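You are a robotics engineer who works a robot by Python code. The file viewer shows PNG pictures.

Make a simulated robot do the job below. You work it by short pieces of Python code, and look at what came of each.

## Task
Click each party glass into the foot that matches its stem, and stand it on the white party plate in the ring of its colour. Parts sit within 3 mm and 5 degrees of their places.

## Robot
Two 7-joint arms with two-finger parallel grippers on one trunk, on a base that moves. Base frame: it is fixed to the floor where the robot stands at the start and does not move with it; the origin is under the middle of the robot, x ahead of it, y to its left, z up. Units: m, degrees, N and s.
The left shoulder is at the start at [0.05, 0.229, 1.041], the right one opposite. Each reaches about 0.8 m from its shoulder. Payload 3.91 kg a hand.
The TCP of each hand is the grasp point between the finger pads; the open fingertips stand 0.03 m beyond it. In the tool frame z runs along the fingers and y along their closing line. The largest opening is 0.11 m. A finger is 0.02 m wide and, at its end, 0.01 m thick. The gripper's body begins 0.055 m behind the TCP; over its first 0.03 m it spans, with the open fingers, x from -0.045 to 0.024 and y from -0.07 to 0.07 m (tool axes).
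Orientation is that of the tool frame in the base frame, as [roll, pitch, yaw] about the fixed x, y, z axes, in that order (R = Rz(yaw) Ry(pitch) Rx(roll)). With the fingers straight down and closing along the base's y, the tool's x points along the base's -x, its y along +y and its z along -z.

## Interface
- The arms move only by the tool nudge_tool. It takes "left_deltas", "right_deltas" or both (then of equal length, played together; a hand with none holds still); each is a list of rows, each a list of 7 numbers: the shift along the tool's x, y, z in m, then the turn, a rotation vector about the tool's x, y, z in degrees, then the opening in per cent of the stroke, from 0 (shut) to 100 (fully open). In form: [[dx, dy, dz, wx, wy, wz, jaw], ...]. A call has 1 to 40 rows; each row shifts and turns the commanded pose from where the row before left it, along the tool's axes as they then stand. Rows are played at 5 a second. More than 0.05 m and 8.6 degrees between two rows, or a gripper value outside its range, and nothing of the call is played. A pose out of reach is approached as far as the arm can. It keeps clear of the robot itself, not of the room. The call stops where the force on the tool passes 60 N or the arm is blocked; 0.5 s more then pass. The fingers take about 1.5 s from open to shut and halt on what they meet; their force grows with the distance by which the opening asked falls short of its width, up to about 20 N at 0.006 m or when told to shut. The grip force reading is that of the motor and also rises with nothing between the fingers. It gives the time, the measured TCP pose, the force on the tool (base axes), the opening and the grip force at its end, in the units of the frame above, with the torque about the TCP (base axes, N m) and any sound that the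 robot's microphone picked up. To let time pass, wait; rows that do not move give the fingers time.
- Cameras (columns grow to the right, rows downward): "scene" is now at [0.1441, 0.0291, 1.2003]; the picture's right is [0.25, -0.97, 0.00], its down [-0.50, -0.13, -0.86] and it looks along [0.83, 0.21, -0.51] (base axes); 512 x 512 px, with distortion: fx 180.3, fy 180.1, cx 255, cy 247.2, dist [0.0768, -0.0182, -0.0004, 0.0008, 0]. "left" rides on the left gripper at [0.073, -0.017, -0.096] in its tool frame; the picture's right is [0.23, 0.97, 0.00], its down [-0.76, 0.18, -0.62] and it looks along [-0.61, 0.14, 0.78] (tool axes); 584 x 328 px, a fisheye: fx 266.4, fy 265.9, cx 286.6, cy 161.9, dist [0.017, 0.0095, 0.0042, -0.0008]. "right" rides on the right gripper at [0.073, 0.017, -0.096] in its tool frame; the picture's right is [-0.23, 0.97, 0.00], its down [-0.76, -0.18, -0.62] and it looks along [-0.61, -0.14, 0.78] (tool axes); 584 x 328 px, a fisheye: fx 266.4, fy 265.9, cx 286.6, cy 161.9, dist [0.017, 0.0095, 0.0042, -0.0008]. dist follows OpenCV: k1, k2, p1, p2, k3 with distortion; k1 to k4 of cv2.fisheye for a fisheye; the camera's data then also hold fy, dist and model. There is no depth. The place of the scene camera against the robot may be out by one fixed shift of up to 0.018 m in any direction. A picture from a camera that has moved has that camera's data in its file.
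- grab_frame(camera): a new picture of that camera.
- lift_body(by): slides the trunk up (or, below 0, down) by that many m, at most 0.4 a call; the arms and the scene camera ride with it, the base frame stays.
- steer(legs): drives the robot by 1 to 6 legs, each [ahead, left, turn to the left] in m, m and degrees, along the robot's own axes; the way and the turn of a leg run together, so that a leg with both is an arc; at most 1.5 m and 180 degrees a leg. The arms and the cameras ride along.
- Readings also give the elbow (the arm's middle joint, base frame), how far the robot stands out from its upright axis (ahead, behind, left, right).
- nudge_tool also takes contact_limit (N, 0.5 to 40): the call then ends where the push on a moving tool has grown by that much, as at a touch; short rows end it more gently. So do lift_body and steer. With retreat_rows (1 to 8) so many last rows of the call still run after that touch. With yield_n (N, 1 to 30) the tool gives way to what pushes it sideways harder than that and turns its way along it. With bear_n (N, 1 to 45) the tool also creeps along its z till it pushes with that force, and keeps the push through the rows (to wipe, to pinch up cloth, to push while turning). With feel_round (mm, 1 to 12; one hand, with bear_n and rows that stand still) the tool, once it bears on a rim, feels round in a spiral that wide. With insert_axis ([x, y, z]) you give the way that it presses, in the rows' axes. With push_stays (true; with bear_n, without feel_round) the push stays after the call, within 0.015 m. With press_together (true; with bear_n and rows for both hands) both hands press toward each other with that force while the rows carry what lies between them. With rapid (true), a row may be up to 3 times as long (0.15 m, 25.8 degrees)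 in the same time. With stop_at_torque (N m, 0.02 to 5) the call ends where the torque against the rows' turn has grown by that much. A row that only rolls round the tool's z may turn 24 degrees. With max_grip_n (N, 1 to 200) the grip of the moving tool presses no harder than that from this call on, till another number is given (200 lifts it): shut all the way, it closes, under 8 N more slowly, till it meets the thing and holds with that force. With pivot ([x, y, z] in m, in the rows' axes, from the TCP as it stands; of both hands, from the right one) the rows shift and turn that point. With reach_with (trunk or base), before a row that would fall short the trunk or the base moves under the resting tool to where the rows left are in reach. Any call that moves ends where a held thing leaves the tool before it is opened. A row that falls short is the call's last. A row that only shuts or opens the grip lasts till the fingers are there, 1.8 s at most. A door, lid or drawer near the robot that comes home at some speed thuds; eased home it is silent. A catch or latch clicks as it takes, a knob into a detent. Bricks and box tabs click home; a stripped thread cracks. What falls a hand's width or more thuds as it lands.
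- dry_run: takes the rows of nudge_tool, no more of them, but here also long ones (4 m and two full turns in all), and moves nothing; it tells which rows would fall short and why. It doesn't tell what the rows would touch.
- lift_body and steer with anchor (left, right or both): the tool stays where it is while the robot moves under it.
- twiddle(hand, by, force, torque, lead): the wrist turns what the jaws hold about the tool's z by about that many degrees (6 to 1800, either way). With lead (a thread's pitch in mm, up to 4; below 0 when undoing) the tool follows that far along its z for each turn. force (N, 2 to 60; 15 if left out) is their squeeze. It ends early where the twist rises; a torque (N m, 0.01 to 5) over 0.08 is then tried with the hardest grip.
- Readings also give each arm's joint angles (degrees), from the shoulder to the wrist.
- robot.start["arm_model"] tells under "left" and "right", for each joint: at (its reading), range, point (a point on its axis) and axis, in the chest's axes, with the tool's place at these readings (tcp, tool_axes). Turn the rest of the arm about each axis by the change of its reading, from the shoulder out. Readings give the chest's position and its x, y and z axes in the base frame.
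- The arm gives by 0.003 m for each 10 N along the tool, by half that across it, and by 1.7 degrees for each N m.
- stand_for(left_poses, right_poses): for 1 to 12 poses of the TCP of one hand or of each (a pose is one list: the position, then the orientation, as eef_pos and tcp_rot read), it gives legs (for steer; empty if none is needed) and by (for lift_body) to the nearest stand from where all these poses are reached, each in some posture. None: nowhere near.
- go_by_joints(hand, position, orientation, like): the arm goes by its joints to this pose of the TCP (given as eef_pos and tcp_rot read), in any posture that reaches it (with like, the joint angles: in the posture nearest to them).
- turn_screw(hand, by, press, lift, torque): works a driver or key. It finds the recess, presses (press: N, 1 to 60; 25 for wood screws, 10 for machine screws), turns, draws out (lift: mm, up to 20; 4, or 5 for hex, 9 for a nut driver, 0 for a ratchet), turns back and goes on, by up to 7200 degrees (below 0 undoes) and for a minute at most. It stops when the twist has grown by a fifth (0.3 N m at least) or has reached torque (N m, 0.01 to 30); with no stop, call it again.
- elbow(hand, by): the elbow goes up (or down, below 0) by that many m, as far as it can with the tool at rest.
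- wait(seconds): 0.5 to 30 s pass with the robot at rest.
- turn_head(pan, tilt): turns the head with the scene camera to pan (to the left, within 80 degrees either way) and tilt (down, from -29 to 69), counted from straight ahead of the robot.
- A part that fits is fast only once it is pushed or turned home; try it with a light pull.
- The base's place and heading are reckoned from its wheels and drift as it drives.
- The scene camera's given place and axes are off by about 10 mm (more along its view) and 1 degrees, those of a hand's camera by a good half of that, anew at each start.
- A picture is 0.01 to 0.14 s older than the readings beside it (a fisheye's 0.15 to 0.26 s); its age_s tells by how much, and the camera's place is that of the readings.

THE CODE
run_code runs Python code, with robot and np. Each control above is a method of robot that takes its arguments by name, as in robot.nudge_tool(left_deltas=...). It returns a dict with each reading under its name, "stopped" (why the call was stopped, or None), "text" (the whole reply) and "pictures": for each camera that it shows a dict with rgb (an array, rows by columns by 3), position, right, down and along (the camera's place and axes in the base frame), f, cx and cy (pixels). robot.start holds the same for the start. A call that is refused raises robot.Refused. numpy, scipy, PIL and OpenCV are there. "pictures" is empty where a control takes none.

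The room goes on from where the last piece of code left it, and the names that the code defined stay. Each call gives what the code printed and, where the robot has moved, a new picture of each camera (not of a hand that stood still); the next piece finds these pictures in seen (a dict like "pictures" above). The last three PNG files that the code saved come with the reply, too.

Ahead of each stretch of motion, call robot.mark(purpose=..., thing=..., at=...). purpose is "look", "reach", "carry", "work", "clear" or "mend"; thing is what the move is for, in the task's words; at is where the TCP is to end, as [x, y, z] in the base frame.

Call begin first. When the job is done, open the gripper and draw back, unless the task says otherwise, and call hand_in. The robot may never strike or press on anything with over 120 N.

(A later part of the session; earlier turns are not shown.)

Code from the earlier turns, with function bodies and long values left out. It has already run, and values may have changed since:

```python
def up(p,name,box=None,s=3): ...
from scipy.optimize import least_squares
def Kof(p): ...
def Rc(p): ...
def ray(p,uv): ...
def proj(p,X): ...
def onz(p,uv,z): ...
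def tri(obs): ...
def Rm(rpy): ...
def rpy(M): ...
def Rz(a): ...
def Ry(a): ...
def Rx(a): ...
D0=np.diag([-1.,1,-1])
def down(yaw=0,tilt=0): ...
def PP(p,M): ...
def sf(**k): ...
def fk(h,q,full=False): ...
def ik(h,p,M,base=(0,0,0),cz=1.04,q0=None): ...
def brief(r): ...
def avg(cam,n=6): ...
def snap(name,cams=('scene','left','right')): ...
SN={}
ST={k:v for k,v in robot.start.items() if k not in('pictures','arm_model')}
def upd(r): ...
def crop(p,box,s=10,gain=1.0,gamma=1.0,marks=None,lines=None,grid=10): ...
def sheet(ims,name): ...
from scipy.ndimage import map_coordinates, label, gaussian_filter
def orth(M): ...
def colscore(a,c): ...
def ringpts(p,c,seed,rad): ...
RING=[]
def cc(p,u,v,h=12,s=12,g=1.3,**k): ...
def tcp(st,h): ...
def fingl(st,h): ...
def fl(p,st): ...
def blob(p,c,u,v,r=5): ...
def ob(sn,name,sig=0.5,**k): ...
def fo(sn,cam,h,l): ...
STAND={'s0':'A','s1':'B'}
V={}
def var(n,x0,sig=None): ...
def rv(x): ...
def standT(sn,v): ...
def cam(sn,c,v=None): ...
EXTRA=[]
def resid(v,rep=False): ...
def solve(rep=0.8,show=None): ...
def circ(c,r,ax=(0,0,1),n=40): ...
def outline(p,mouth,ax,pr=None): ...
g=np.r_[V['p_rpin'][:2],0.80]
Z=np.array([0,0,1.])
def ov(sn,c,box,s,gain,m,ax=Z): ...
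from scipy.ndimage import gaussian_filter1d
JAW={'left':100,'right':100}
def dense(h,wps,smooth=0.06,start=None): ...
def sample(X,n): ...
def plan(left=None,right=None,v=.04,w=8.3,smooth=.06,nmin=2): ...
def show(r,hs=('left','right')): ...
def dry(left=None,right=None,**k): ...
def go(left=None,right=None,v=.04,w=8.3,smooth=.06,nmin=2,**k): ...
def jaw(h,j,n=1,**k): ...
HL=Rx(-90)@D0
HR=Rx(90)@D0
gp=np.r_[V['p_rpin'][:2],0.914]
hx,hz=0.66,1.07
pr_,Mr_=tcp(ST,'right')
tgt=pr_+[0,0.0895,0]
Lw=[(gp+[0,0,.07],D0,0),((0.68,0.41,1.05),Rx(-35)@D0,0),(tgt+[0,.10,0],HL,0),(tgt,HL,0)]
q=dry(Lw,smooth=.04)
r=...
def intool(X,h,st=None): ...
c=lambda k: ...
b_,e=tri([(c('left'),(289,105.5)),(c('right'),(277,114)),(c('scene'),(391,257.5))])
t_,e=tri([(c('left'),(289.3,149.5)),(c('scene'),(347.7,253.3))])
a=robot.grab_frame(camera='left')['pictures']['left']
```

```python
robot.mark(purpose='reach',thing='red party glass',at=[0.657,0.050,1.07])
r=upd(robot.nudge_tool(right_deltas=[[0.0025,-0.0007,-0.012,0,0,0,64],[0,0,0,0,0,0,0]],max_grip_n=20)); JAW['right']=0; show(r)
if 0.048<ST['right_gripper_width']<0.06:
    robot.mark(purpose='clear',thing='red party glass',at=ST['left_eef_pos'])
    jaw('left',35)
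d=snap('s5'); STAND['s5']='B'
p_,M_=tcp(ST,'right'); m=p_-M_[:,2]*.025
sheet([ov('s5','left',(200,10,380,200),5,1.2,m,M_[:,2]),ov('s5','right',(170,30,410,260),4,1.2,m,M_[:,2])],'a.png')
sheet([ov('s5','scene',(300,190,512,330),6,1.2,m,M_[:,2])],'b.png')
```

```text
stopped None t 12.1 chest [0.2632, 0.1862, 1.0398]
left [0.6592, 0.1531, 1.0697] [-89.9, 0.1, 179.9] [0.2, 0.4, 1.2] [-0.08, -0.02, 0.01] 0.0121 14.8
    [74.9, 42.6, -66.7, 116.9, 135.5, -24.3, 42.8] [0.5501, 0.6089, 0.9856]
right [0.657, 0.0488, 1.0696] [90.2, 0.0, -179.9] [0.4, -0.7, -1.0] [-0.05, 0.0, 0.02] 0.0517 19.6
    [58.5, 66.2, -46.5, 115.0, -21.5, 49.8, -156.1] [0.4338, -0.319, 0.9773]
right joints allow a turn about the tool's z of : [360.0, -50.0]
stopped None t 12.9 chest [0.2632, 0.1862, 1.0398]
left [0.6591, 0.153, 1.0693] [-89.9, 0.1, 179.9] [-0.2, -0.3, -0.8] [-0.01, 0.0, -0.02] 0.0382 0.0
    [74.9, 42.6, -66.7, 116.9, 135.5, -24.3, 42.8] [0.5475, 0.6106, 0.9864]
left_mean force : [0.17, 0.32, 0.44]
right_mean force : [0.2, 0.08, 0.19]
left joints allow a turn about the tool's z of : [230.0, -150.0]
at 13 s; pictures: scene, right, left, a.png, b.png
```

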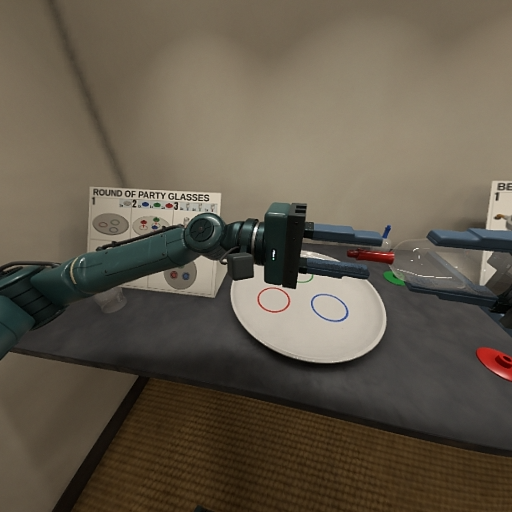

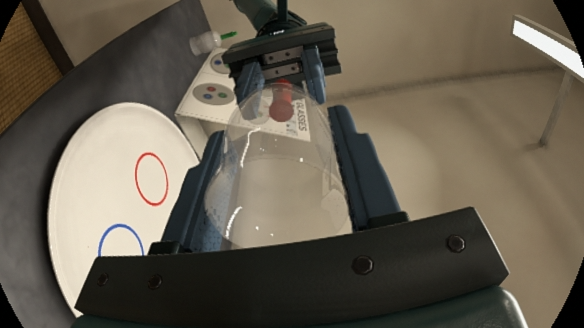

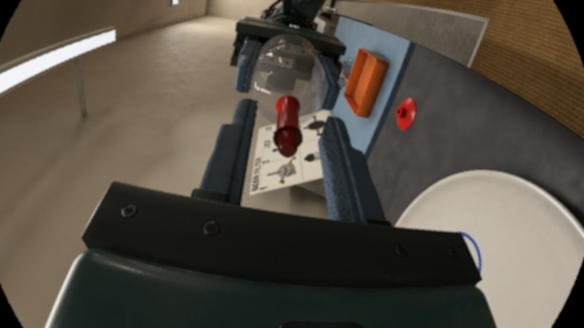

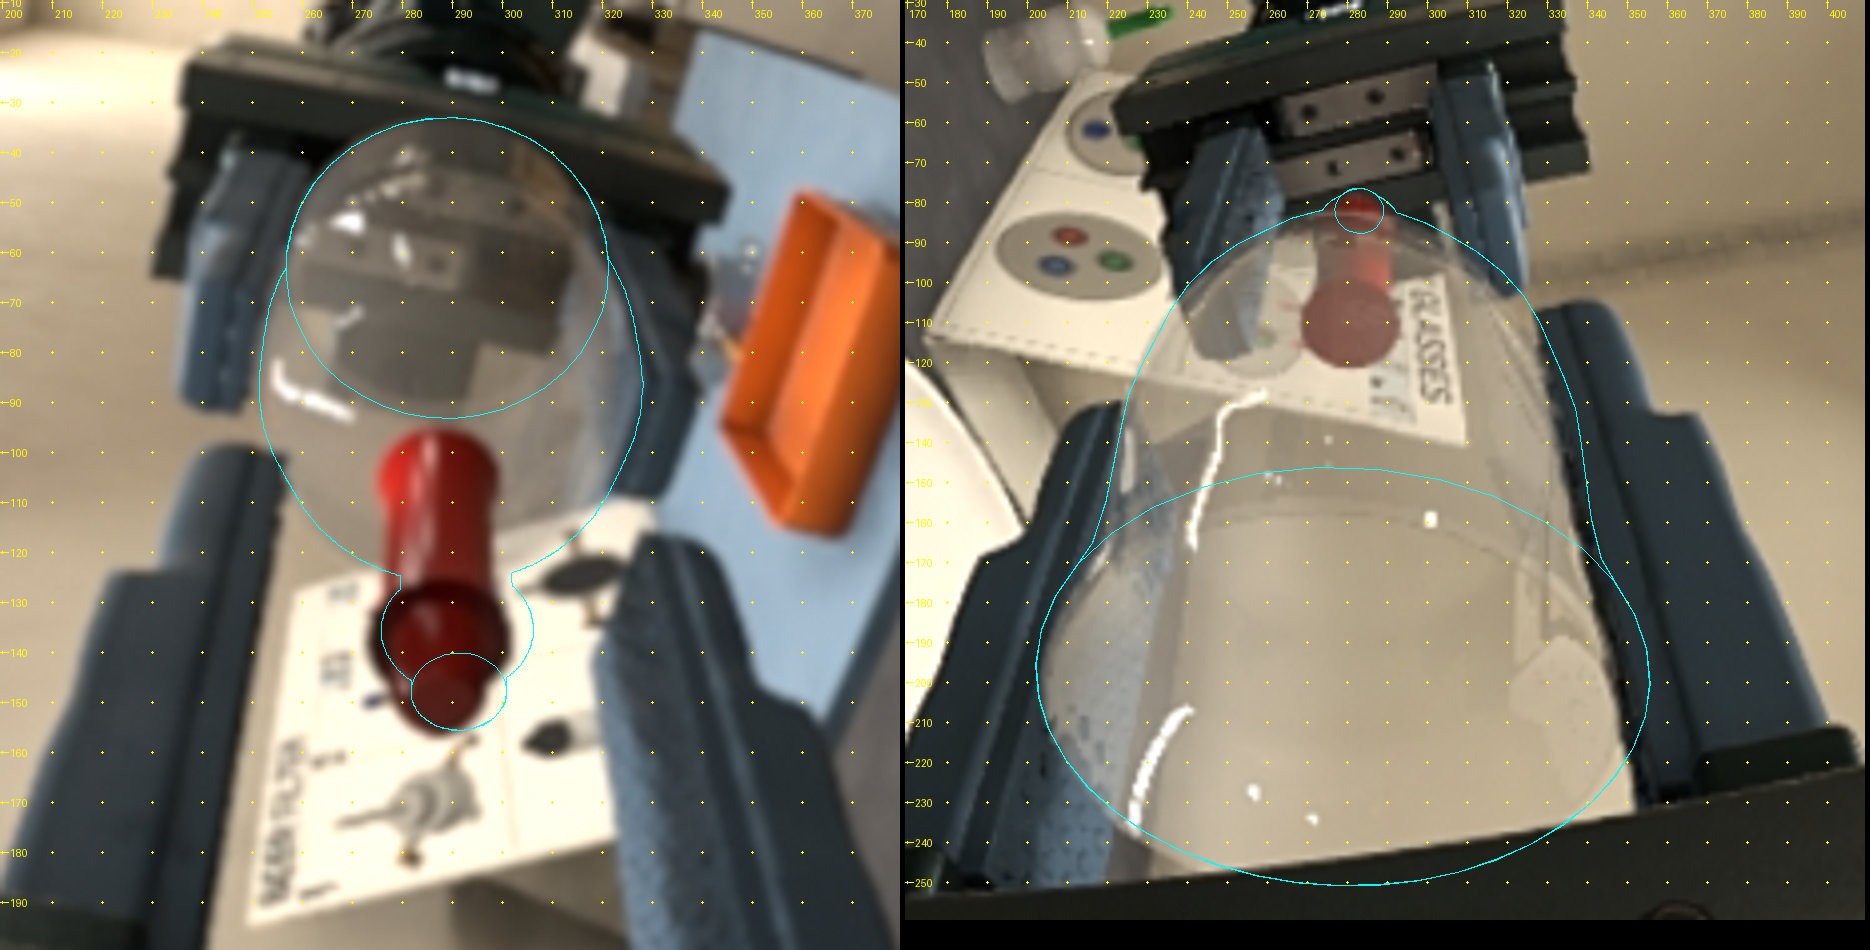

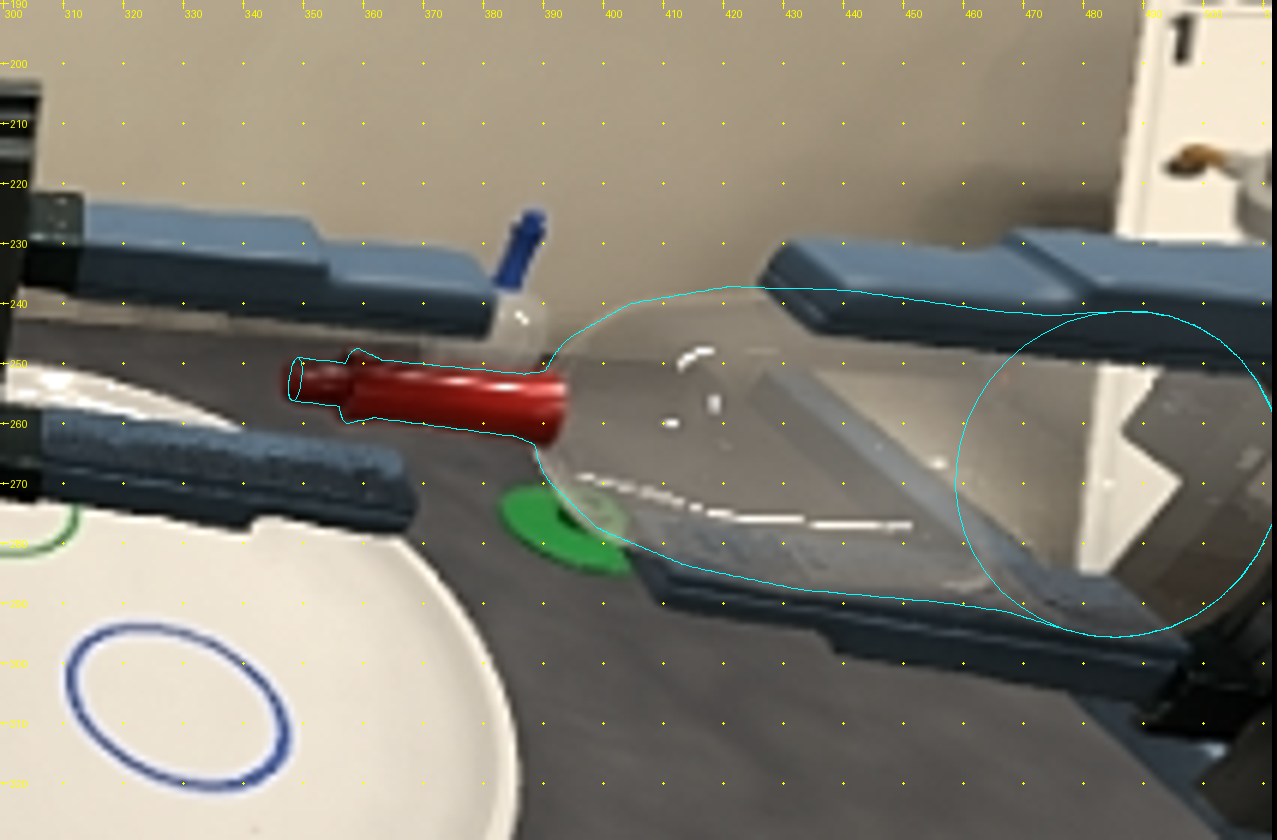

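```python
sheet([cc(d['left'],405,113,18,14,1.3,marks=proj(cam('s5','left'),V['p_rsock'])),cc(SN['s3']['left'],545,195,18,14,1.5,marks=proj(cam('s3','left'),V['p_gpin'])),cc(SN['s3']['right'],232,170,15,14,1.5)],'a.png')
```

```text
at 13 s; pictures: a.png
```

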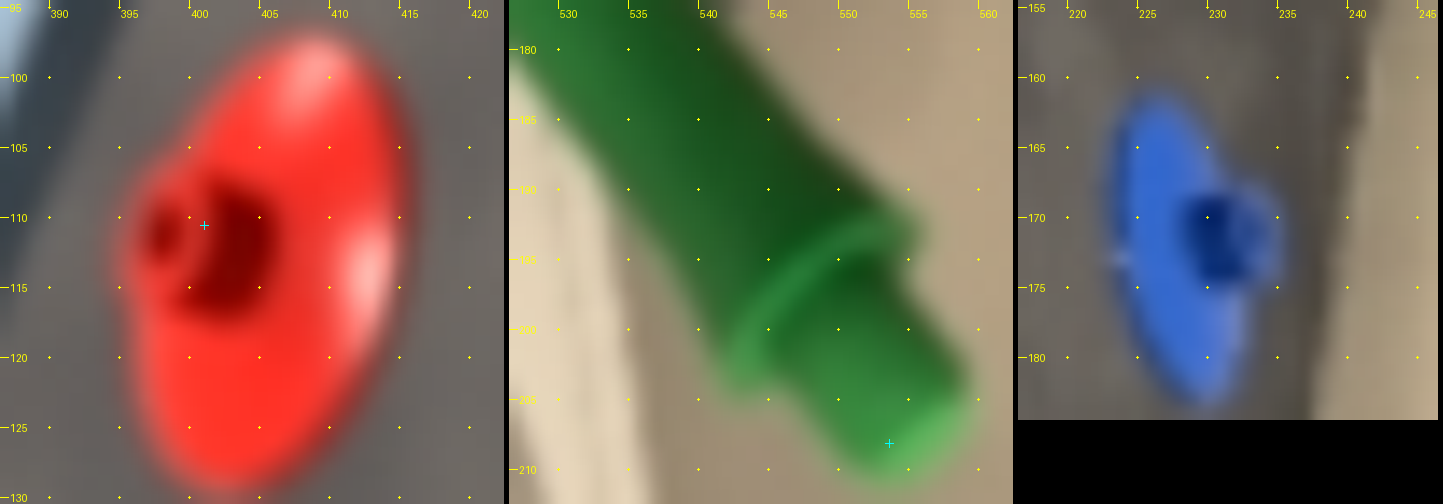

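```python
_cam0=cam
def cam(sn,c,v=None):
    v=V if v is None else v
    p=_cam0(sn,c,v); dd=np.array(p['dist'],float); dd[:2]+=v['d_'+c]; p['dist']=dd; return p
for c in('scene','left','right'): var('d_'+c,[0,0],[.004,.001])
ob('s5','rsock',left=(398.1,111.2)); ob('s3','gpin',left=(556.4,208.0),right=(234.5,32.7))
ob('s3','bsock',right=(233.3,171)); ob('s1','bsock',right=(492.8,169))
fo('s4','scene','right',[(1,1,(427.5,227)),(-1,1,(418.5,219.5)),(-1,-1,(386,283))])
q=ringpts(SN['s3']['left'],'red',(88,133),42); RING.append(('s3','left','red',q))
q=ringpts(SN['s5']['right'],'red',(152,179),32); RING.append(('s5','right','red',q))
def same(v,cm,rep):
    return np.array([v['p_rpin'][2]-v['p_gpin'][2],v['p_rpin'][2]-v['p_bpin'][2],v['p_rsock'][2]-v['p_gsock'][2],v['p_rsock'][2]-v['p_bsock'][2]])/0.0003
EXTRA.append(same)
solve()
```

```text
s1 left rpin [-1.1  -0.43]
fing s1 right right -1 1 [-0.22 -0.97]
fing s4 scene right -1 -1 [ 1.13 -0.96]
cost 30.202290341239404
c_scene [ 0.0117 -0.0156  0.0266 -0.0132 -0.0283  0.0023] +- [0.0012 0.0007 0.0014 0.0043 0.0027 0.0017]
k_scene [-0.0011 -0.0013  0.0012] +- [0.0031 0.002  0.0029]
c_left [-0.0026  0.0003 -0.0057 -0.0119  0.0032 -0.0023] +- [0.0005 0.0005 0.001  0.0037 0.0037 0.0015]
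k_left [-0.0014 -0.0017 -0.0017] +- [0.0027 0.0037 0.0036]
c_right [ 0.0044 -0.0032  0.0022  0.0025 -0.0052  0.0075] +- [0.0005 0.0006 0.0009 0.0034 0.0038 0.0013]
k_right [ 0.0013 -0.0005 -0.0023] +- [0.0023 0.0036 0.0033]
stA [0.0016 0.0013 0.0009] +- [0.0014 0.0021 0.0026]
fing [0.0095 0.0009 0.0292] +- [0.0001 0.0002 0.0004]
ringz [0.8051] +- [0.0009]
ringr [0.0434] +- [0.0001]
ringred [0.8019 0.2615] +- [0.0008 0.0005]
ringblue [0.8142 0.1146] +- [0.0009 0.0007]
ringgreen [0.9349 0.1986] +- [0.0012 0.0007]
p_cardBL [0.7297 0.8488 0.8047] +- [0.0024 0.0067 0.0053]
p_bpin [ 1.1121 -0.0695  0.9278] +- [0.0042 0.0033 0.001 ]
p_gsock [ 0.9913 -0.092   0.8211] +- [0.003  0.0025 0.0022]
p_dotblue [0.7847 0.5222 0.8504] +- [0.0009 0.0007 0.0014]
p_gpin [0.6844 0.6874 0.9279] +- [0.0008 0.0017 0.001 ]
p_cardTR [0.9147 0.441  1.0653] +- [0.0042 0.0033 0.0019]
p_rpin [0.6933 0.47   0.9278] +- [0.0007 0.0005 0.001 ]
p_dotgreen [0.7993 0.5422 0.8786] +- [0.001  0.0008 0.0014]
p_rsock [ 0.7594 -0.1885  0.8211] +- [0.0016 0.0032 0.0022]
p_cardBR [0.7657 0.4286 0.8035] +- [0.001  0.0008 0.0016]
p_dotred [0.7817 0.5597 0.85  ] +- [0.0011 0.001  0.0018]
d_scene [0.0001 0.0001] +- [0.0032 0.001 ]
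d_left [0.0013 0.0001] +- [0.0024 0.001 ]
d_right [-0.0004 -0.    ] +- [0.0023 0.001 ]
p_bsock [1.0432 0.564  0.8211] +- [0.0033 0.0033 0.0022]
at 13 s; pictures: none, as the robot has not moved
```

```python
pl,Ml=tcp(ST,'left'); pr_,Mr_=tcp(ST,'right')
rs=V['p_rsock'].copy(); Mi=down(-10)
Rw=[(pr_+[0,-.045,0],HR,0),(rs+[0,0,.17],Mi,0),(rs+[0,0,.112],Mi,0)]
gg=np.r_[V['p_gpin'][:2],0.99]
Lw=[(pl+[0,.06,0],HL,35),((0.67,0.55,1.05),Rx(-20)@D0,35),(gg,D0,35)]
q=dry(Lw,Rw,smooth=.04,v=.045)
if 'every row' in q['text']:
    robot.mark(purpose='carry',thing='red party glass',at=[float(x) for x in Rw[-1][0]])
    r=go(Lw,Rw,smooth=.04,v=.045)
    d=snap('s6'); STAND['s6']='B'
    p_,M_=tcp(ST,'right'); m=p_-M_[:,2]*.025
    sheet([crop(SN['s5']['right'],(225,25,340,135),7,1.3),crop(d['right'],(225,25,340,135),7,1.3)],'a.png')
    sheet([ov('s6','right',(170,20,410,260),4,1.2,m,M_[:,2])],'b.png')
```

```text
17 rows: every row is in reach
stopped None t 16.8 chest [0.2632, 0.1861, 1.0402]
left [0.6819, 0.6837, 0.992] [179.9, -0.3, -179.7] [-0.7, -0.1, 0.3] [0.01, -0.02, 0.0] 0.0382 0.1
    [99.1, 75.9, -74.9, 84.7, 89.9, -114.2, 9.8] [0.408, 0.7094, 1.0607]
right [0.761, -0.1893, 0.9316] [179.5, 0.1, 170.1] [0.2, 0.4, -0.9] [-0.02, -0.02, -0.05] 0.0523 19.1
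    [93.0, 58.4, -79.4, 84.3, -89.5, 103.0, -144.4] [0.4839, -0.2958, 1.0539]
left joints allow a turn about the tool's z of : [180.0, -160.0]
right joints allow a turn about the tool's z of : [310.0, -20.0]
at 17 s; pictures: scene, right, left, a.png, b.png
```

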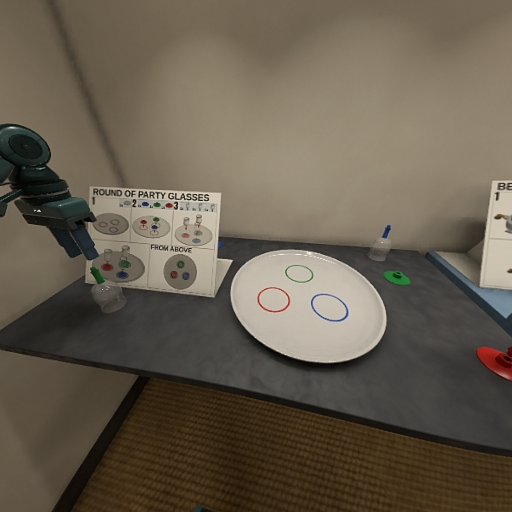

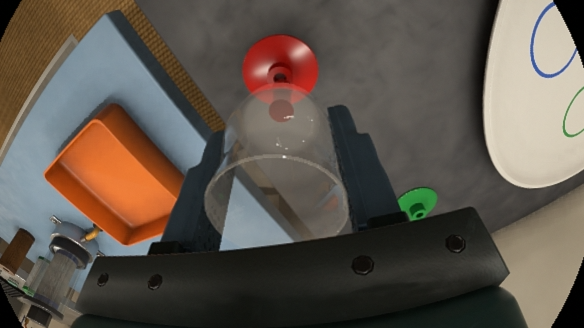

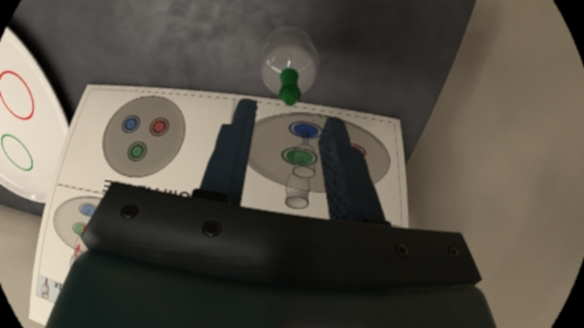

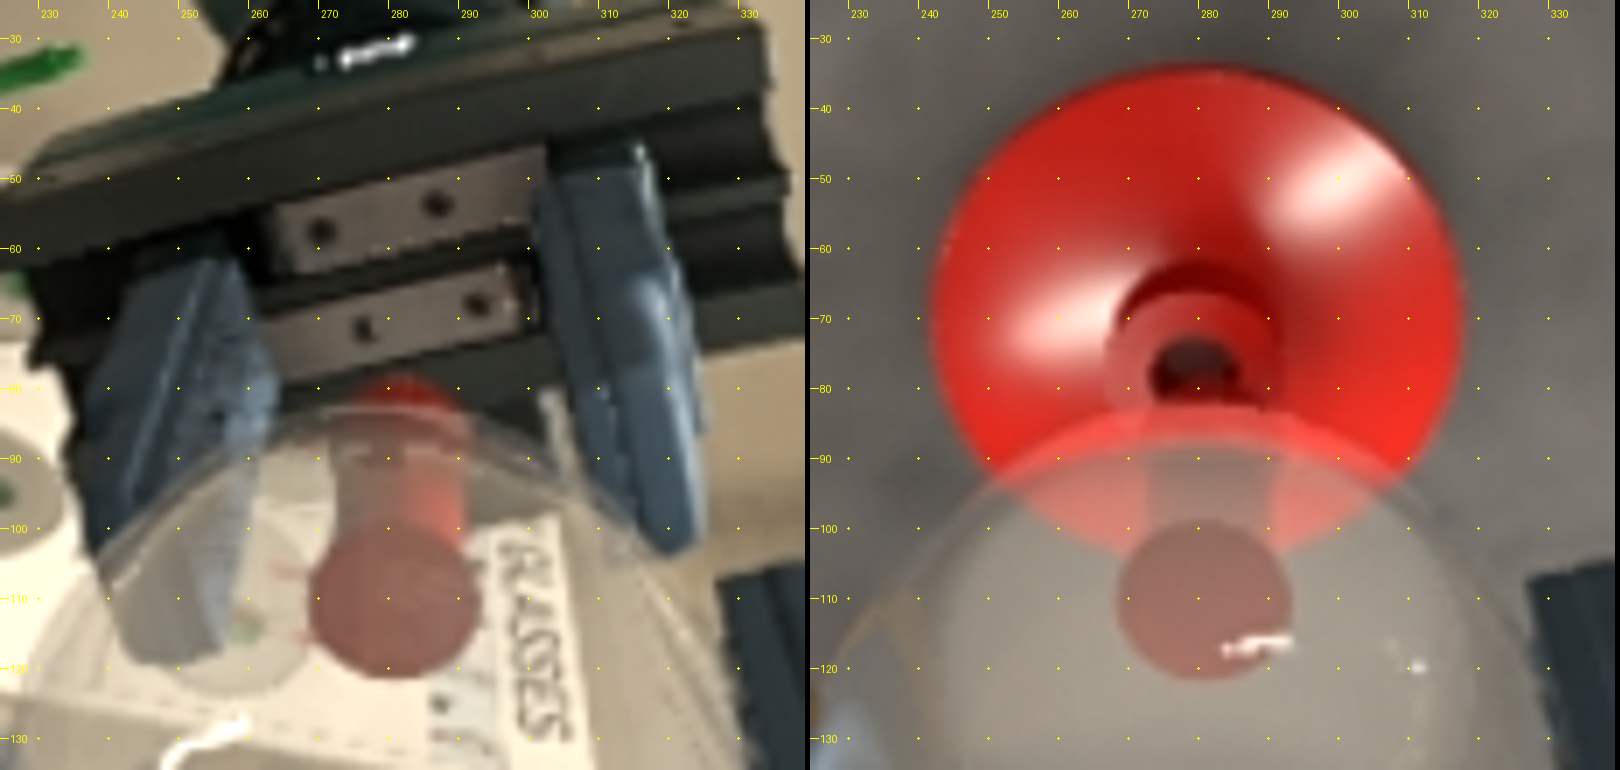

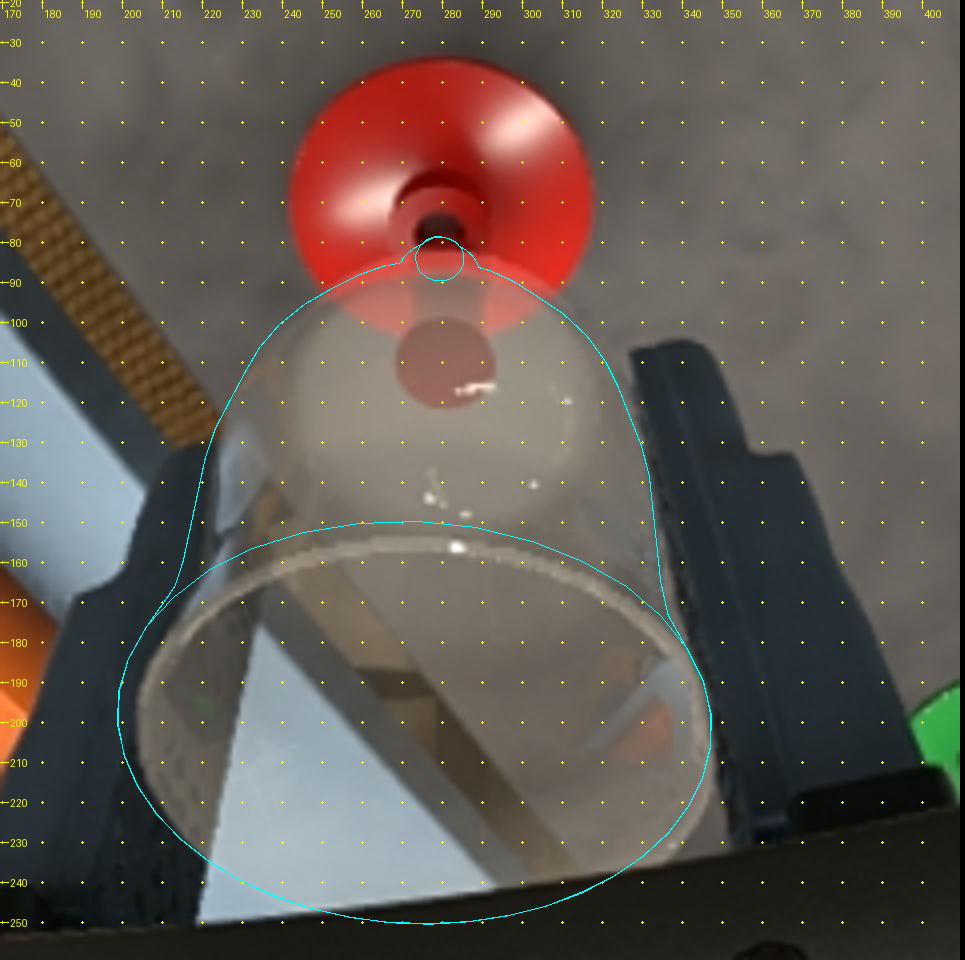

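```python
MNT={}
for h in('left','right'):
    T=[];Q=[]
    for sn in SN:
        p,M=tcp(SN[sn]['st'],h); T.append((SN[sn][h]['position']-p)@M); Q.append(M.T@orth(Rc(SN[sn][h])))
    print(h,np.array(T).T); MNT[h]=(np.mean(T,0),orth(np.mean(Q,0)))
    print([SN[sn][h]['position'] for sn in('s2','s3','s4','s5')])
def ctcp(sn,h):
    p=SN[sn][h]; M=orth(Rc(p))@MNT[h][1].T; return p['position']-M@MNT[h][0],M
def edgepts(p,c3,r,ax,score,kind='edge',w=5,n=60,mask=None):
    uv=proj(p,circ(c3,r,ax,n+1))[:-1]; c=proj(p,c3); out=[]
    for i,q in enumerate(uv):
        t=uv[(i+1)%n]-uv[i-1]; nn=np.array([t[1],-t[0]]);nn/=np.linalg.norm(nn)
        if nn@(q-c)<0: nn=-nn
        if mask is not None and not mask(q): continue
        k=np.linspace(-w,w,int(8*w+1)); pr=map_coordinates(score,[q[1]+k*nn[1],q[0]+k*nn[0]],order=1)
        g=-np.gradient(gaussian_filter1d(pr,2)) if kind=='edge' else gaussian_filter1d(pr,2)-gaussian_filter1d(pr,10)
        j=g.argmax()
        if j<4 or j>len(k)-5: continue
        ww=np.clip(g[j-4:j+5],0,None); out.append(q+nn*(ww@k[j-4:j+5]/ww.sum()))
    return np.array(out)
def fitcirc(p,q,z,r=None):
    X=onz(p,q,z)[:,:2]
    f=least_squares(lambda a:np.linalg.norm(X-a[:2],axis=1)-(a[2] if r is None else r),np.r_[X.mean(0),.03],loss='soft_l1',f_scale=.0003); return f.x,np.std(f.fun)
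def fitglass(p,mouth,ax,base_uv,rm=None,tip=None):
    g=np.asarray(p['rgb'],float).mean(2); r0=0.0268 if rm is None else rm; mouth=np.array(mouth);ax=np.array(ax)
    for w in(7,4):
        q=edgepts(p,mouth,r0,ax,g,'ridge',w,mask=lambda q:q[1]<(225 if p['rgb'] is not None and p.get('side')!='left' else 188))
        def f(a):
            m=a[:3];x=rv(a[3:6])@ax; dd=ray(p,q); X=p['position']+dd*(((m-p['position'])@x)/(dd@x))[:,None]
            e=[(np.linalg.norm(X-m,axis=1)-a[6])/.0003,(proj(p,m+x*.080)-base_uv)/.2,[a[3:6]@ax*100]]
            if rm is not None: e.append([(a[6]-rm)/1e-5])
            if tip is not None: e.append([((m+x*.125-tip)@ax)/.0001])
            return np.concatenate(e)
        s=least_squares(f,np.r_[mouth,0,0,0,r0],loss='soft_l1',x_scale=.001); mouth=s.x[:3];ax=rv(s.x[3:6])@ax;r0=s.x[6]
    return mouth,ax,r0,q
c=lambda k:cam('s5',k)
b_,e=tri([(c('left'),(287,105.5)),(c('right'),(280.7,110.3)),(c('scene'),(390.5,257.5))]); pp,MM=ctcp('s5','right'); print('base',e,(b_-pp)@MM)
t_,e=tri([(c('left'),(287.7,150)),(c('scene'),(347.7,253))]); print('tip',e,(t_-pp)@MM); tz=((t_-pp)@MM)[2]
p=cam('s6','right'); pp,MM=ctcp('s6','right'); print(pp,rpy(MM))
m,ax,RM,q=fitglass(p,pp-MM[:,2]*.025,MM[:,2],(280.7,110.3),tip=pp+MM[:,2]*tz); print('mouth',(m-pp)@MM,'ax',ax@MM,ax,'r',RM,'tip',m+ax*.125,(m+ax*.125-pp)@MM)
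so=onz(p,(279.3,78.3),.821); print('socket',so)
qf=edgepts(p,np.r_[so[:2],.805],.032,Z,colscore(p['rgb'],'red'),mask=lambda q:q[1]<90); print('foot',fitcirc(p,qf,.805))
sheet([crop(p,(190,20,370,250),5,1.2,marks=np.vstack([q,qf]),lines=outline(p,m,ax))],'a.png')
```

```text
left [[ 0.0727  0.0719  0.0718  0.073   0.0715  0.0722  0.0728]
 [-0.0163 -0.0153 -0.0175 -0.0165 -0.0164 -0.0171 -0.0155]
 [-0.0943 -0.0956 -0.0946 -0.0948 -0.0971 -0.096  -0.0952]]
[array([0.6225, 0.4539, 1.0098]), array([0.6217, 0.4541, 1.0092]), array([0.5866, 0.2493, 1.0859]), array([0.587 , 0.2492, 1.0861])]
right [[ 0.0728  0.0734  0.0714  0.0712  0.0713  0.0712  0.0737]
 [ 0.0167  0.0169  0.0161  0.0167  0.0166  0.016   0.0186]
 [-0.095  -0.0953 -0.0963 -0.0957 -0.0957 -0.0956 -0.0958]]
[array([ 0.5885, -0.0352,  1.0865]), array([ 0.5887, -0.0342,  1.0873]), array([ 0.5887, -0.0342,  1.0873]), array([ 0.5855, -0.0464,  1.0862])]
base [array([1.8, 0.3]), array([ 2.2, -0.1]), array([0.1, 0.2])] [-0.0012  0.0015  0.0548]
tip [array([ 1.4, -0.6]), array([-0.1, -0.6])] [-0.0018  0.0018  0.1004]
[ 0.7599 -0.1872  0.9318] [179.5016   0.1461 170.1213]
mouth [-0.0029 -0.0011 -0.0246] ax [0.0208 0.0141 0.9997] [-0.0141  0.0256 -0.9996] r 0.027484753822359983 tip [ 0.7607 -0.1858  0.8315] [-0.0003  0.0007  0.1003]
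socket [ 0.7604 -0.1883  0.821 ]
foot (array([ 0.7599, -0.1878,  0.0324]), np.float64(0.00019102757621672486))
at 17 s; pictures: a.png
```

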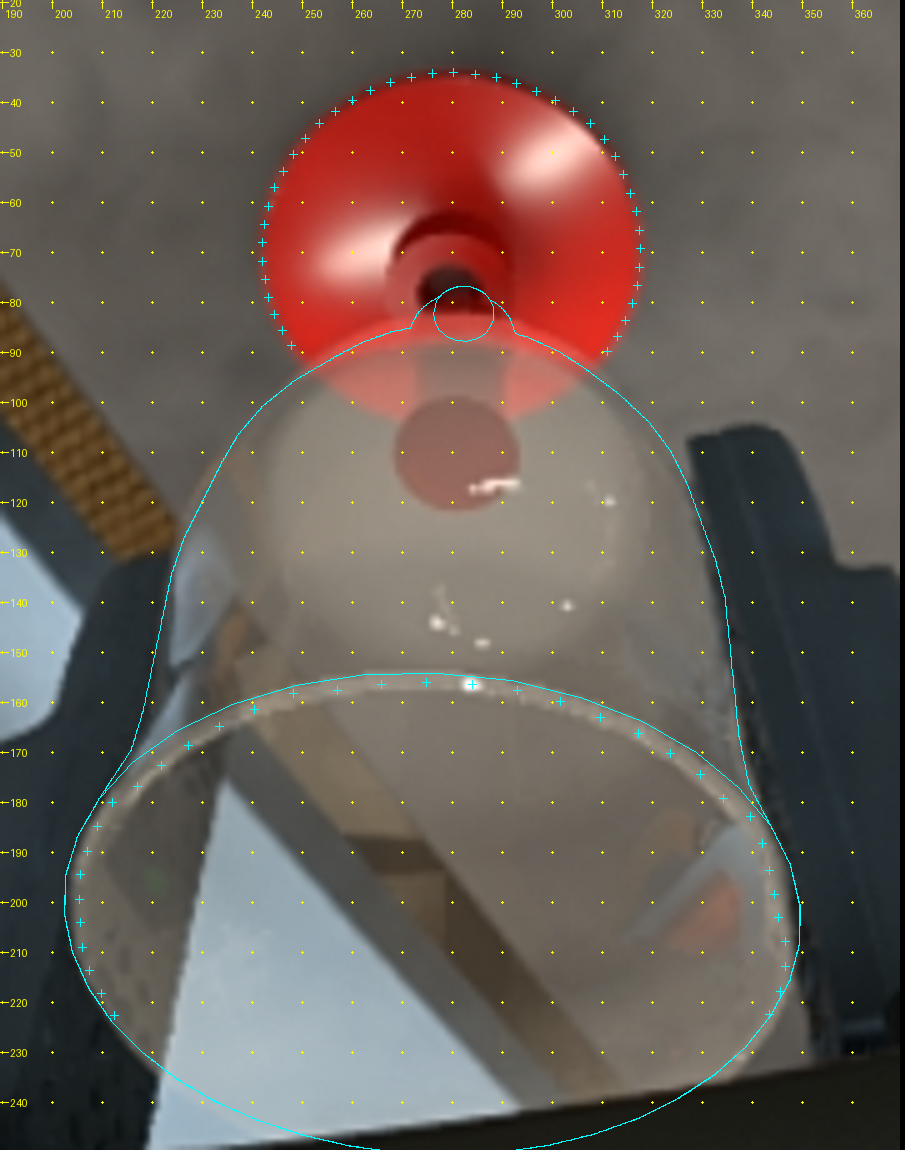

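```python
def align(a,b):
    c=np.cross(a,b); s=np.linalg.norm(c); return rv(c/max(s,1e-12)*np.arctan2(s,np.dot(a,b)))
def rel(h,dp,Q=np.eye(3),piv=np.zeros(3),j=None):
    p,M=tcp(ST,h); return (p+np.array(dp)+piv-Q@piv,Q@M,JAW[h] if j is None else j)
Q=align(np.array([-.009,.019,-1]),-Z)
w=rel('right',(-.0009,-.0021,-.0085),Q,np.array([0,0,-.1]))
robot.mark(purpose='work',thing='red party glass into the red foot',at=[0.760,-0.188,0.911])
r=go(right=[w],nmin=3)
d=snap('s7'); STAND['s7']='B'
p=cam('s7','right'); pp,MM=ctcp('s7','right'); print(pp,rpy(MM))
qf=edgepts(p,np.r_[so[:2],.805],.032,Z,colscore(p['rgb'],'red'),mask=lambda q:q[1]<92); print('foot',fitcirc(p,qf,.805))
print('tip',pp+MM@[-.0008,.0004,.1003])
sheet([crop(SN['s5']['right'],(255,60,305,125),12,1.6,grid=5),crop(d['right'],(255,60,305,125),12,1.6,grid=5),crop(d['scene'],(470,330,512,385),12,1.3)],'a.png')
```

```text
stopped None t 17.6 chest [0.2631, 0.1862, 1.0402]
right [0.758, -0.1883, 0.9246] [-179.3, 0.7, 170.0] [0.6, -0.1, -0.8] [0.0, 0.0, 0.01] 0.0523 19.7
    [92.3, 59.0, -79.8, 86.0, -90.7, 102.1, -143.6] [0.4863, -0.2993, 1.0514]
right joints allow a turn about the tool's z of : [310.0, -20.0]
[ 0.7556 -0.1869  0.9229] [-179.2871    0.6198  169.9825]
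foot (array([ 0.756 , -0.1877,  0.0322]), np.float64(0.00025721163926325965))
tip [ 0.7574 -0.1881  0.8226]
at 18 s; pictures: scene, right, a.png
```

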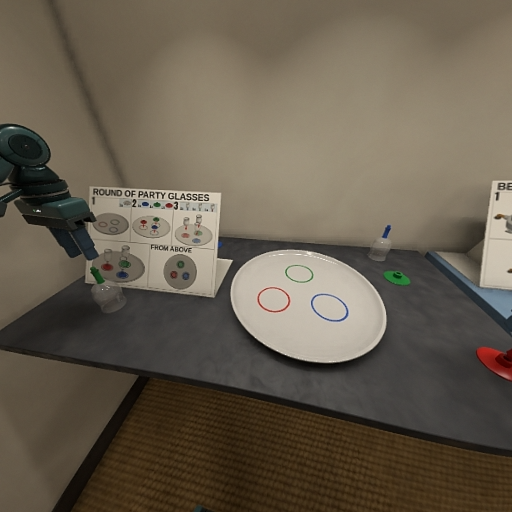

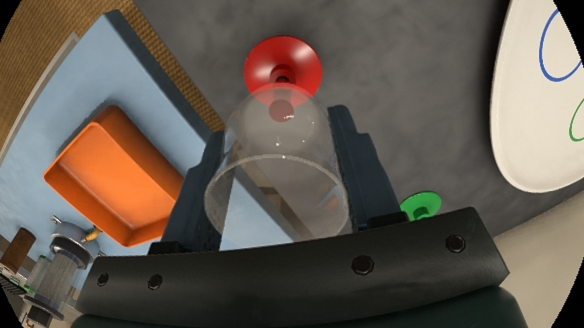

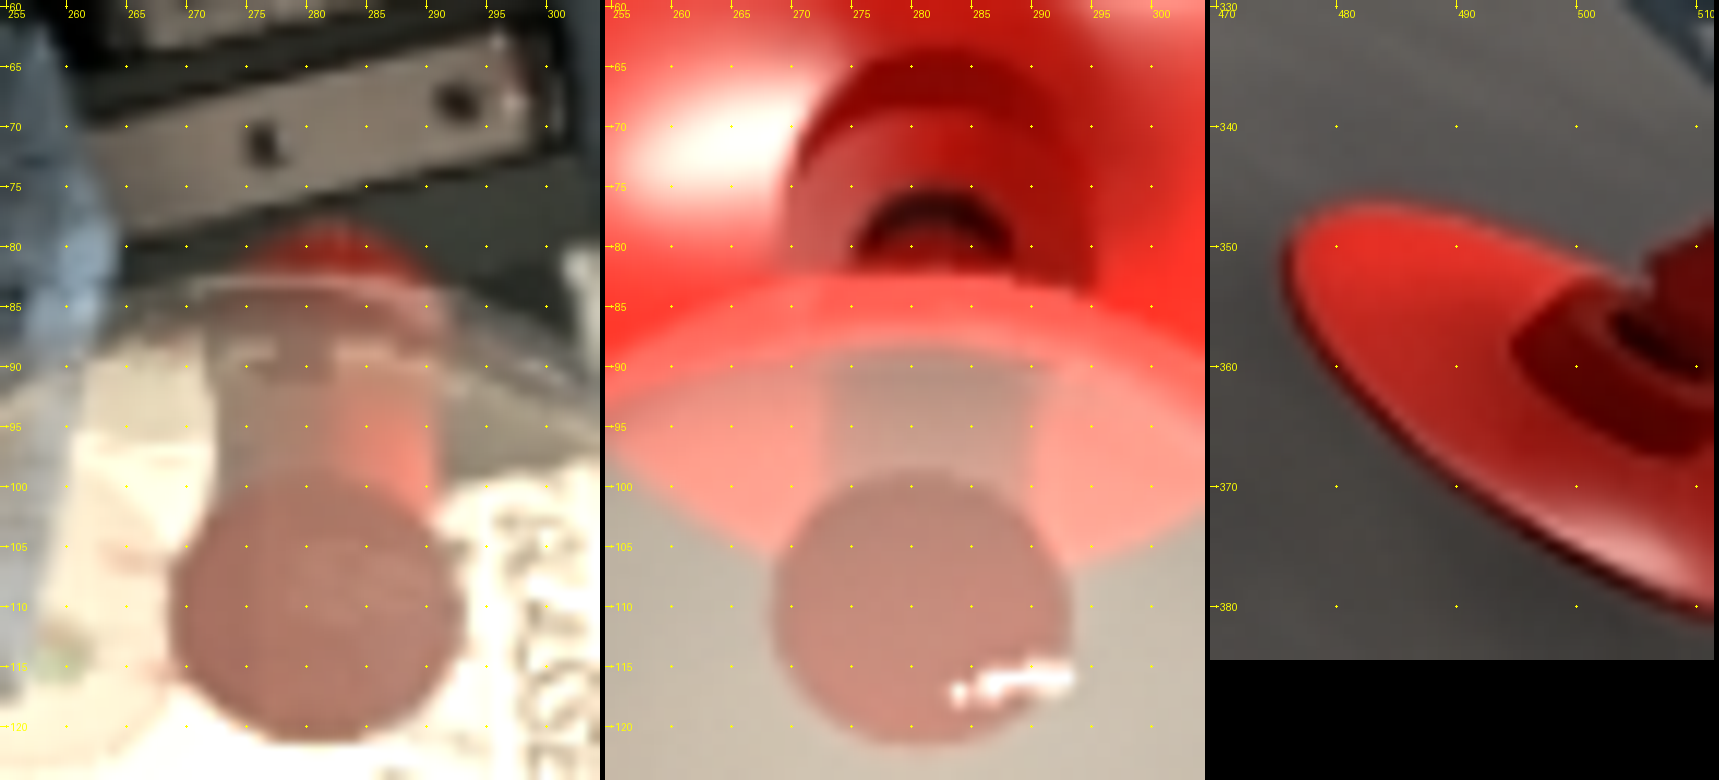

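```python
def brows(h,dps,j=None):
    p,M=tcp(ST,h); return [[float(x) for x in np.r_[np.array(dp)@M,0,0,0,JAW[h] if j is None else j]] for dp in dps]
r=upd(robot.nudge_tool(right_deltas=brows('right',[(-.001,.0002,-.0005)]+[(0,0,-.002)]*6),contact_limit=5)); show(r,['right']); print(r['text'][:300])
d=snap('s8'); STAND['s8']='B'
p=cam('s8','right'); pp,MM=ctcp('s8','right'); print(pp,rpy(MM))
qf=edgepts(p,np.r_[so[:2],.805],.032,Z,colscore(p['rgb'],'red'),w=7,mask=lambda q:q[1]<92); print('foot',fitcirc(p,qf,.805))
print('tip',pp+MM@[-.0008,.0004,.1003])
sheet([crop(d['right'],(255,60,305,125),12,1.6,grid=5),crop(d['scene'],(470,330,512,385),12,1.3)],'a.png')
```

```text
stopped None t 19.4 chest [0.263, 0.1863, 1.0402]
right [0.7567, -0.1879, 0.9125] [-179.3, 0.7, 170.0] [0.3, 0.0, 1.8] [0.02, 0.02, 0.01] 0.0523 20.5
    [91.0, 59.5, -80.1, 86.6, -91.1, 100.6, -143.5] [0.4855, -0.3007, 1.0449]
right joints allow a turn about the tool's z of : [310.0, -20.0]
clock: 19.4
left_eef_pos: [0.6818, 0.6834, 0.9922]
left_tcp_rot: [179.9, -0.2, -179.7]
left_wrist_force: [-0.4, -0.7, 0.2]
left_ft_torque: [0.02, -0.02, -0.01]
left_gripper_width: 0.0382
left_grasp_force: 0.2
left_joint angles: [99.1, 75.9, -74.9, 84.8, 89.9, -114.1, 9.9]
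left_elbow: [0.408, 0.7094,
[ 0.7573 -0.1873  0.9112] [-179.4435    0.7064  170.0908]
foot (array([ 0.7585, -0.1876,  0.0323]), np.float64(0.00018237645122018816))
tip [ 0.7592 -0.1882  0.8109]
at 19 s; pictures: scene, right, a.png
```

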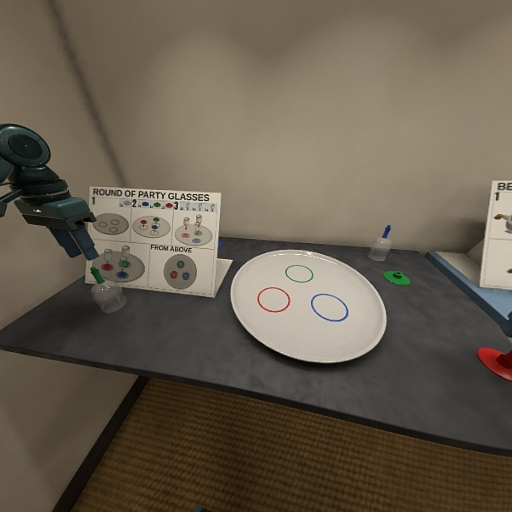

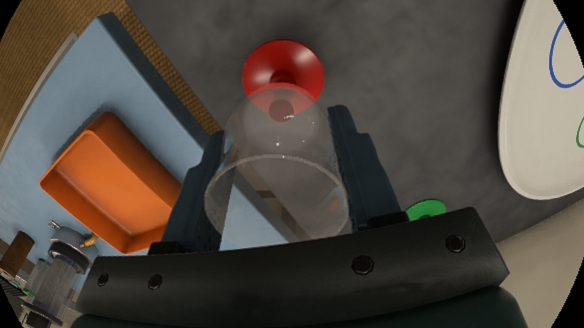

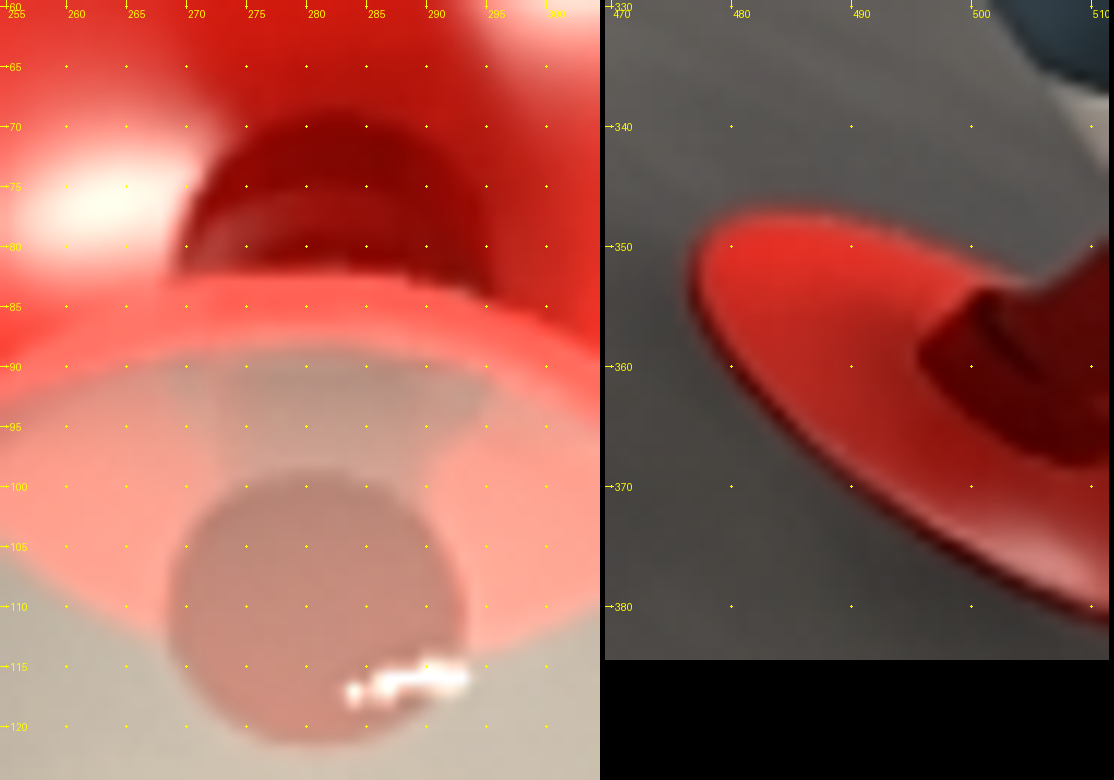

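```python
r=upd(robot.nudge_tool(right_deltas=brows('right',[(0,0,-.001)]*7),contact_limit=16)); show(r,['right']); print(r['text'][-400:])
d=snap('s9'); STAND['s9']='B'
sheet([crop(SN['s8']['right'],(255,35,305,125),9,1.6,grid=5),crop(d['right'],(255,35,305,125),9,1.6,grid=5),crop(d['scene'],(470,330,512,385),12,1.3)],'a.png')
```

```text
stopped None t 21.1 chest [0.2609, 0.1845, 1.0393]
right [0.758, -0.1881, 0.9108] [-179.4, 0.8, 170.1] [0.5, -1.9, 13.7] [0.05, 0.16, 0.03] 0.0528 20.3
    [90.7, 59.5, -80.0, 86.5, -91.2, 100.4, -143.6] [0.4855, -0.3007, 1.0449]
right joints allow a turn about the tool's z of : [310.0, -20.0]
heard : snap

right_elbow: [0.4855, -0.3007, 1.0449]
right joints allow a turn about the tool's z of: [310.0, -20.0]
trunk travel left (down, up): [-0.261, 0.242]
robot x, y, heading: [0.2626, 0.1841, -0.3]
stands out: [0.544, 0.295, 0.58, 0.548]
chest position: [0.2609, 0.1845, 1.0393]
chest axes: [[1.0, -0.0069, 0.0009], [0.0069, 1.0, -0.0006], [-0.0009, 0.0006, 1.0]]
head pan, tilt: [14.2, 30.8]
heard: snap
at 21 s; pictures: scene, a.png
```

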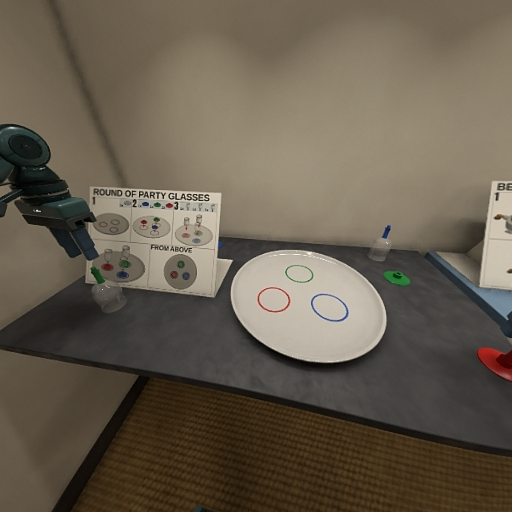

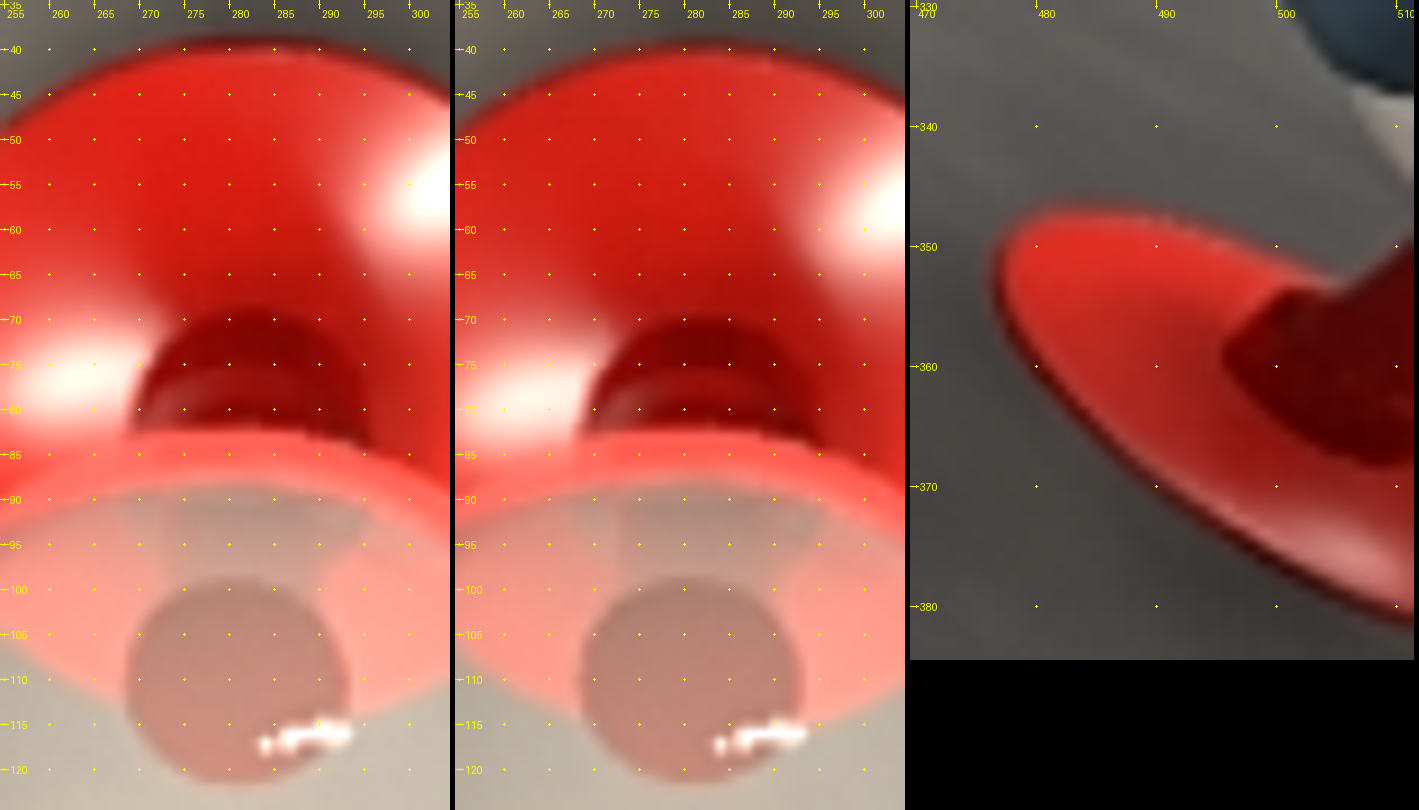

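```python
pp,MM=ctcp('s9','right'); p=cam('s9','right')
qf=edgepts(p,np.r_[so[:2],.805],.032,Z,colscore(p['rgb'],'red'),w=7,mask=lambda q:q[1]<92); fc=fitcirc(p,qf,.805)[0]; print(fc,pp)
foot_t=(np.r_[fc[:2],.805]-pp)@MM; print(foot_t); qf9=qf
robot.mark(purpose='carry',thing='red party glass with its foot',at=[0.802,0.2615,0.914])
r=go(right=[rel('right',(0,0,.035))],nmin=4)
d=snap('s10'); STAND['s10']='B'
q2=edgepts(p,np.r_[so[:2],.805],.032,Z,colscore(d['right']['rgb'],'red'),w=7,mask=lambda q:q[1]<92); f2=fitcirc(p,q2,.805)[0]; print('foot in hand shift',f2-fc)
if np.abs(f2-fc).max()<.002:
    p_,M_=tcp(ST,'right'); M2=Rz(25)@M_; T=np.r_[V['ringred'],.805+.002+.015]-M2@foot_t
    Rw=[(p_+[0,.04,.04],M_,0),(T+[0,-.02,.055],M2,0),(T,M2,0)]
    if 'every row' in dry(right=Rw)['text']:
        r=go(right=Rw); d=snap('s11'); STAND['s11']='B'
        sheet([crop(d['right'],(210,10,355,150),7,1.1),crop(d['scene'],(245,255,305,325),12,1.1)],'a.png')
```

```text
[ 0.7583 -0.1887  0.0324] [ 0.7569 -0.188   0.9102]
[-0.0002  0.0006  0.1052]
stopped None t 22.3 chest [0.2624, 0.1855, 1.0391]
right [0.7587, -0.1892, 0.9412] [-179.3, 0.6, 170.1] [0.3, -1.1, 0.1] [-0.01, 0.0, 0.0] 0.0524 20.3
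    [93.6, 58.3, -78.7, 85.0, -90.4, 104.3, -143.8] [0.4892, -0.2974, 1.0553]
right joints allow a turn about the tool's z of : [310.0, -20.0]
foot in hand shift [-0.0008  0.0001  0.    ]
16 rows: every row is in reach
stopped None t 25.9 chest [0.2622, 0.186, 1.0401]
right [0.8001, 0.2647, 0.9256] [-179.1, 0.5, -164.9] [-0.2, -1.2, 1.1] [0.02, 0.01, 0.02] 0.0524 19.9
    [97.9, -11.1, -88.1, 43.6, -85.9, 96.1, -140.5] [0.607, 0.0339, 1.0818]
right joints allow a turn about the tool's z of : [310.0, -30.0]
at 26 s; pictures: scene, right, a.png
```

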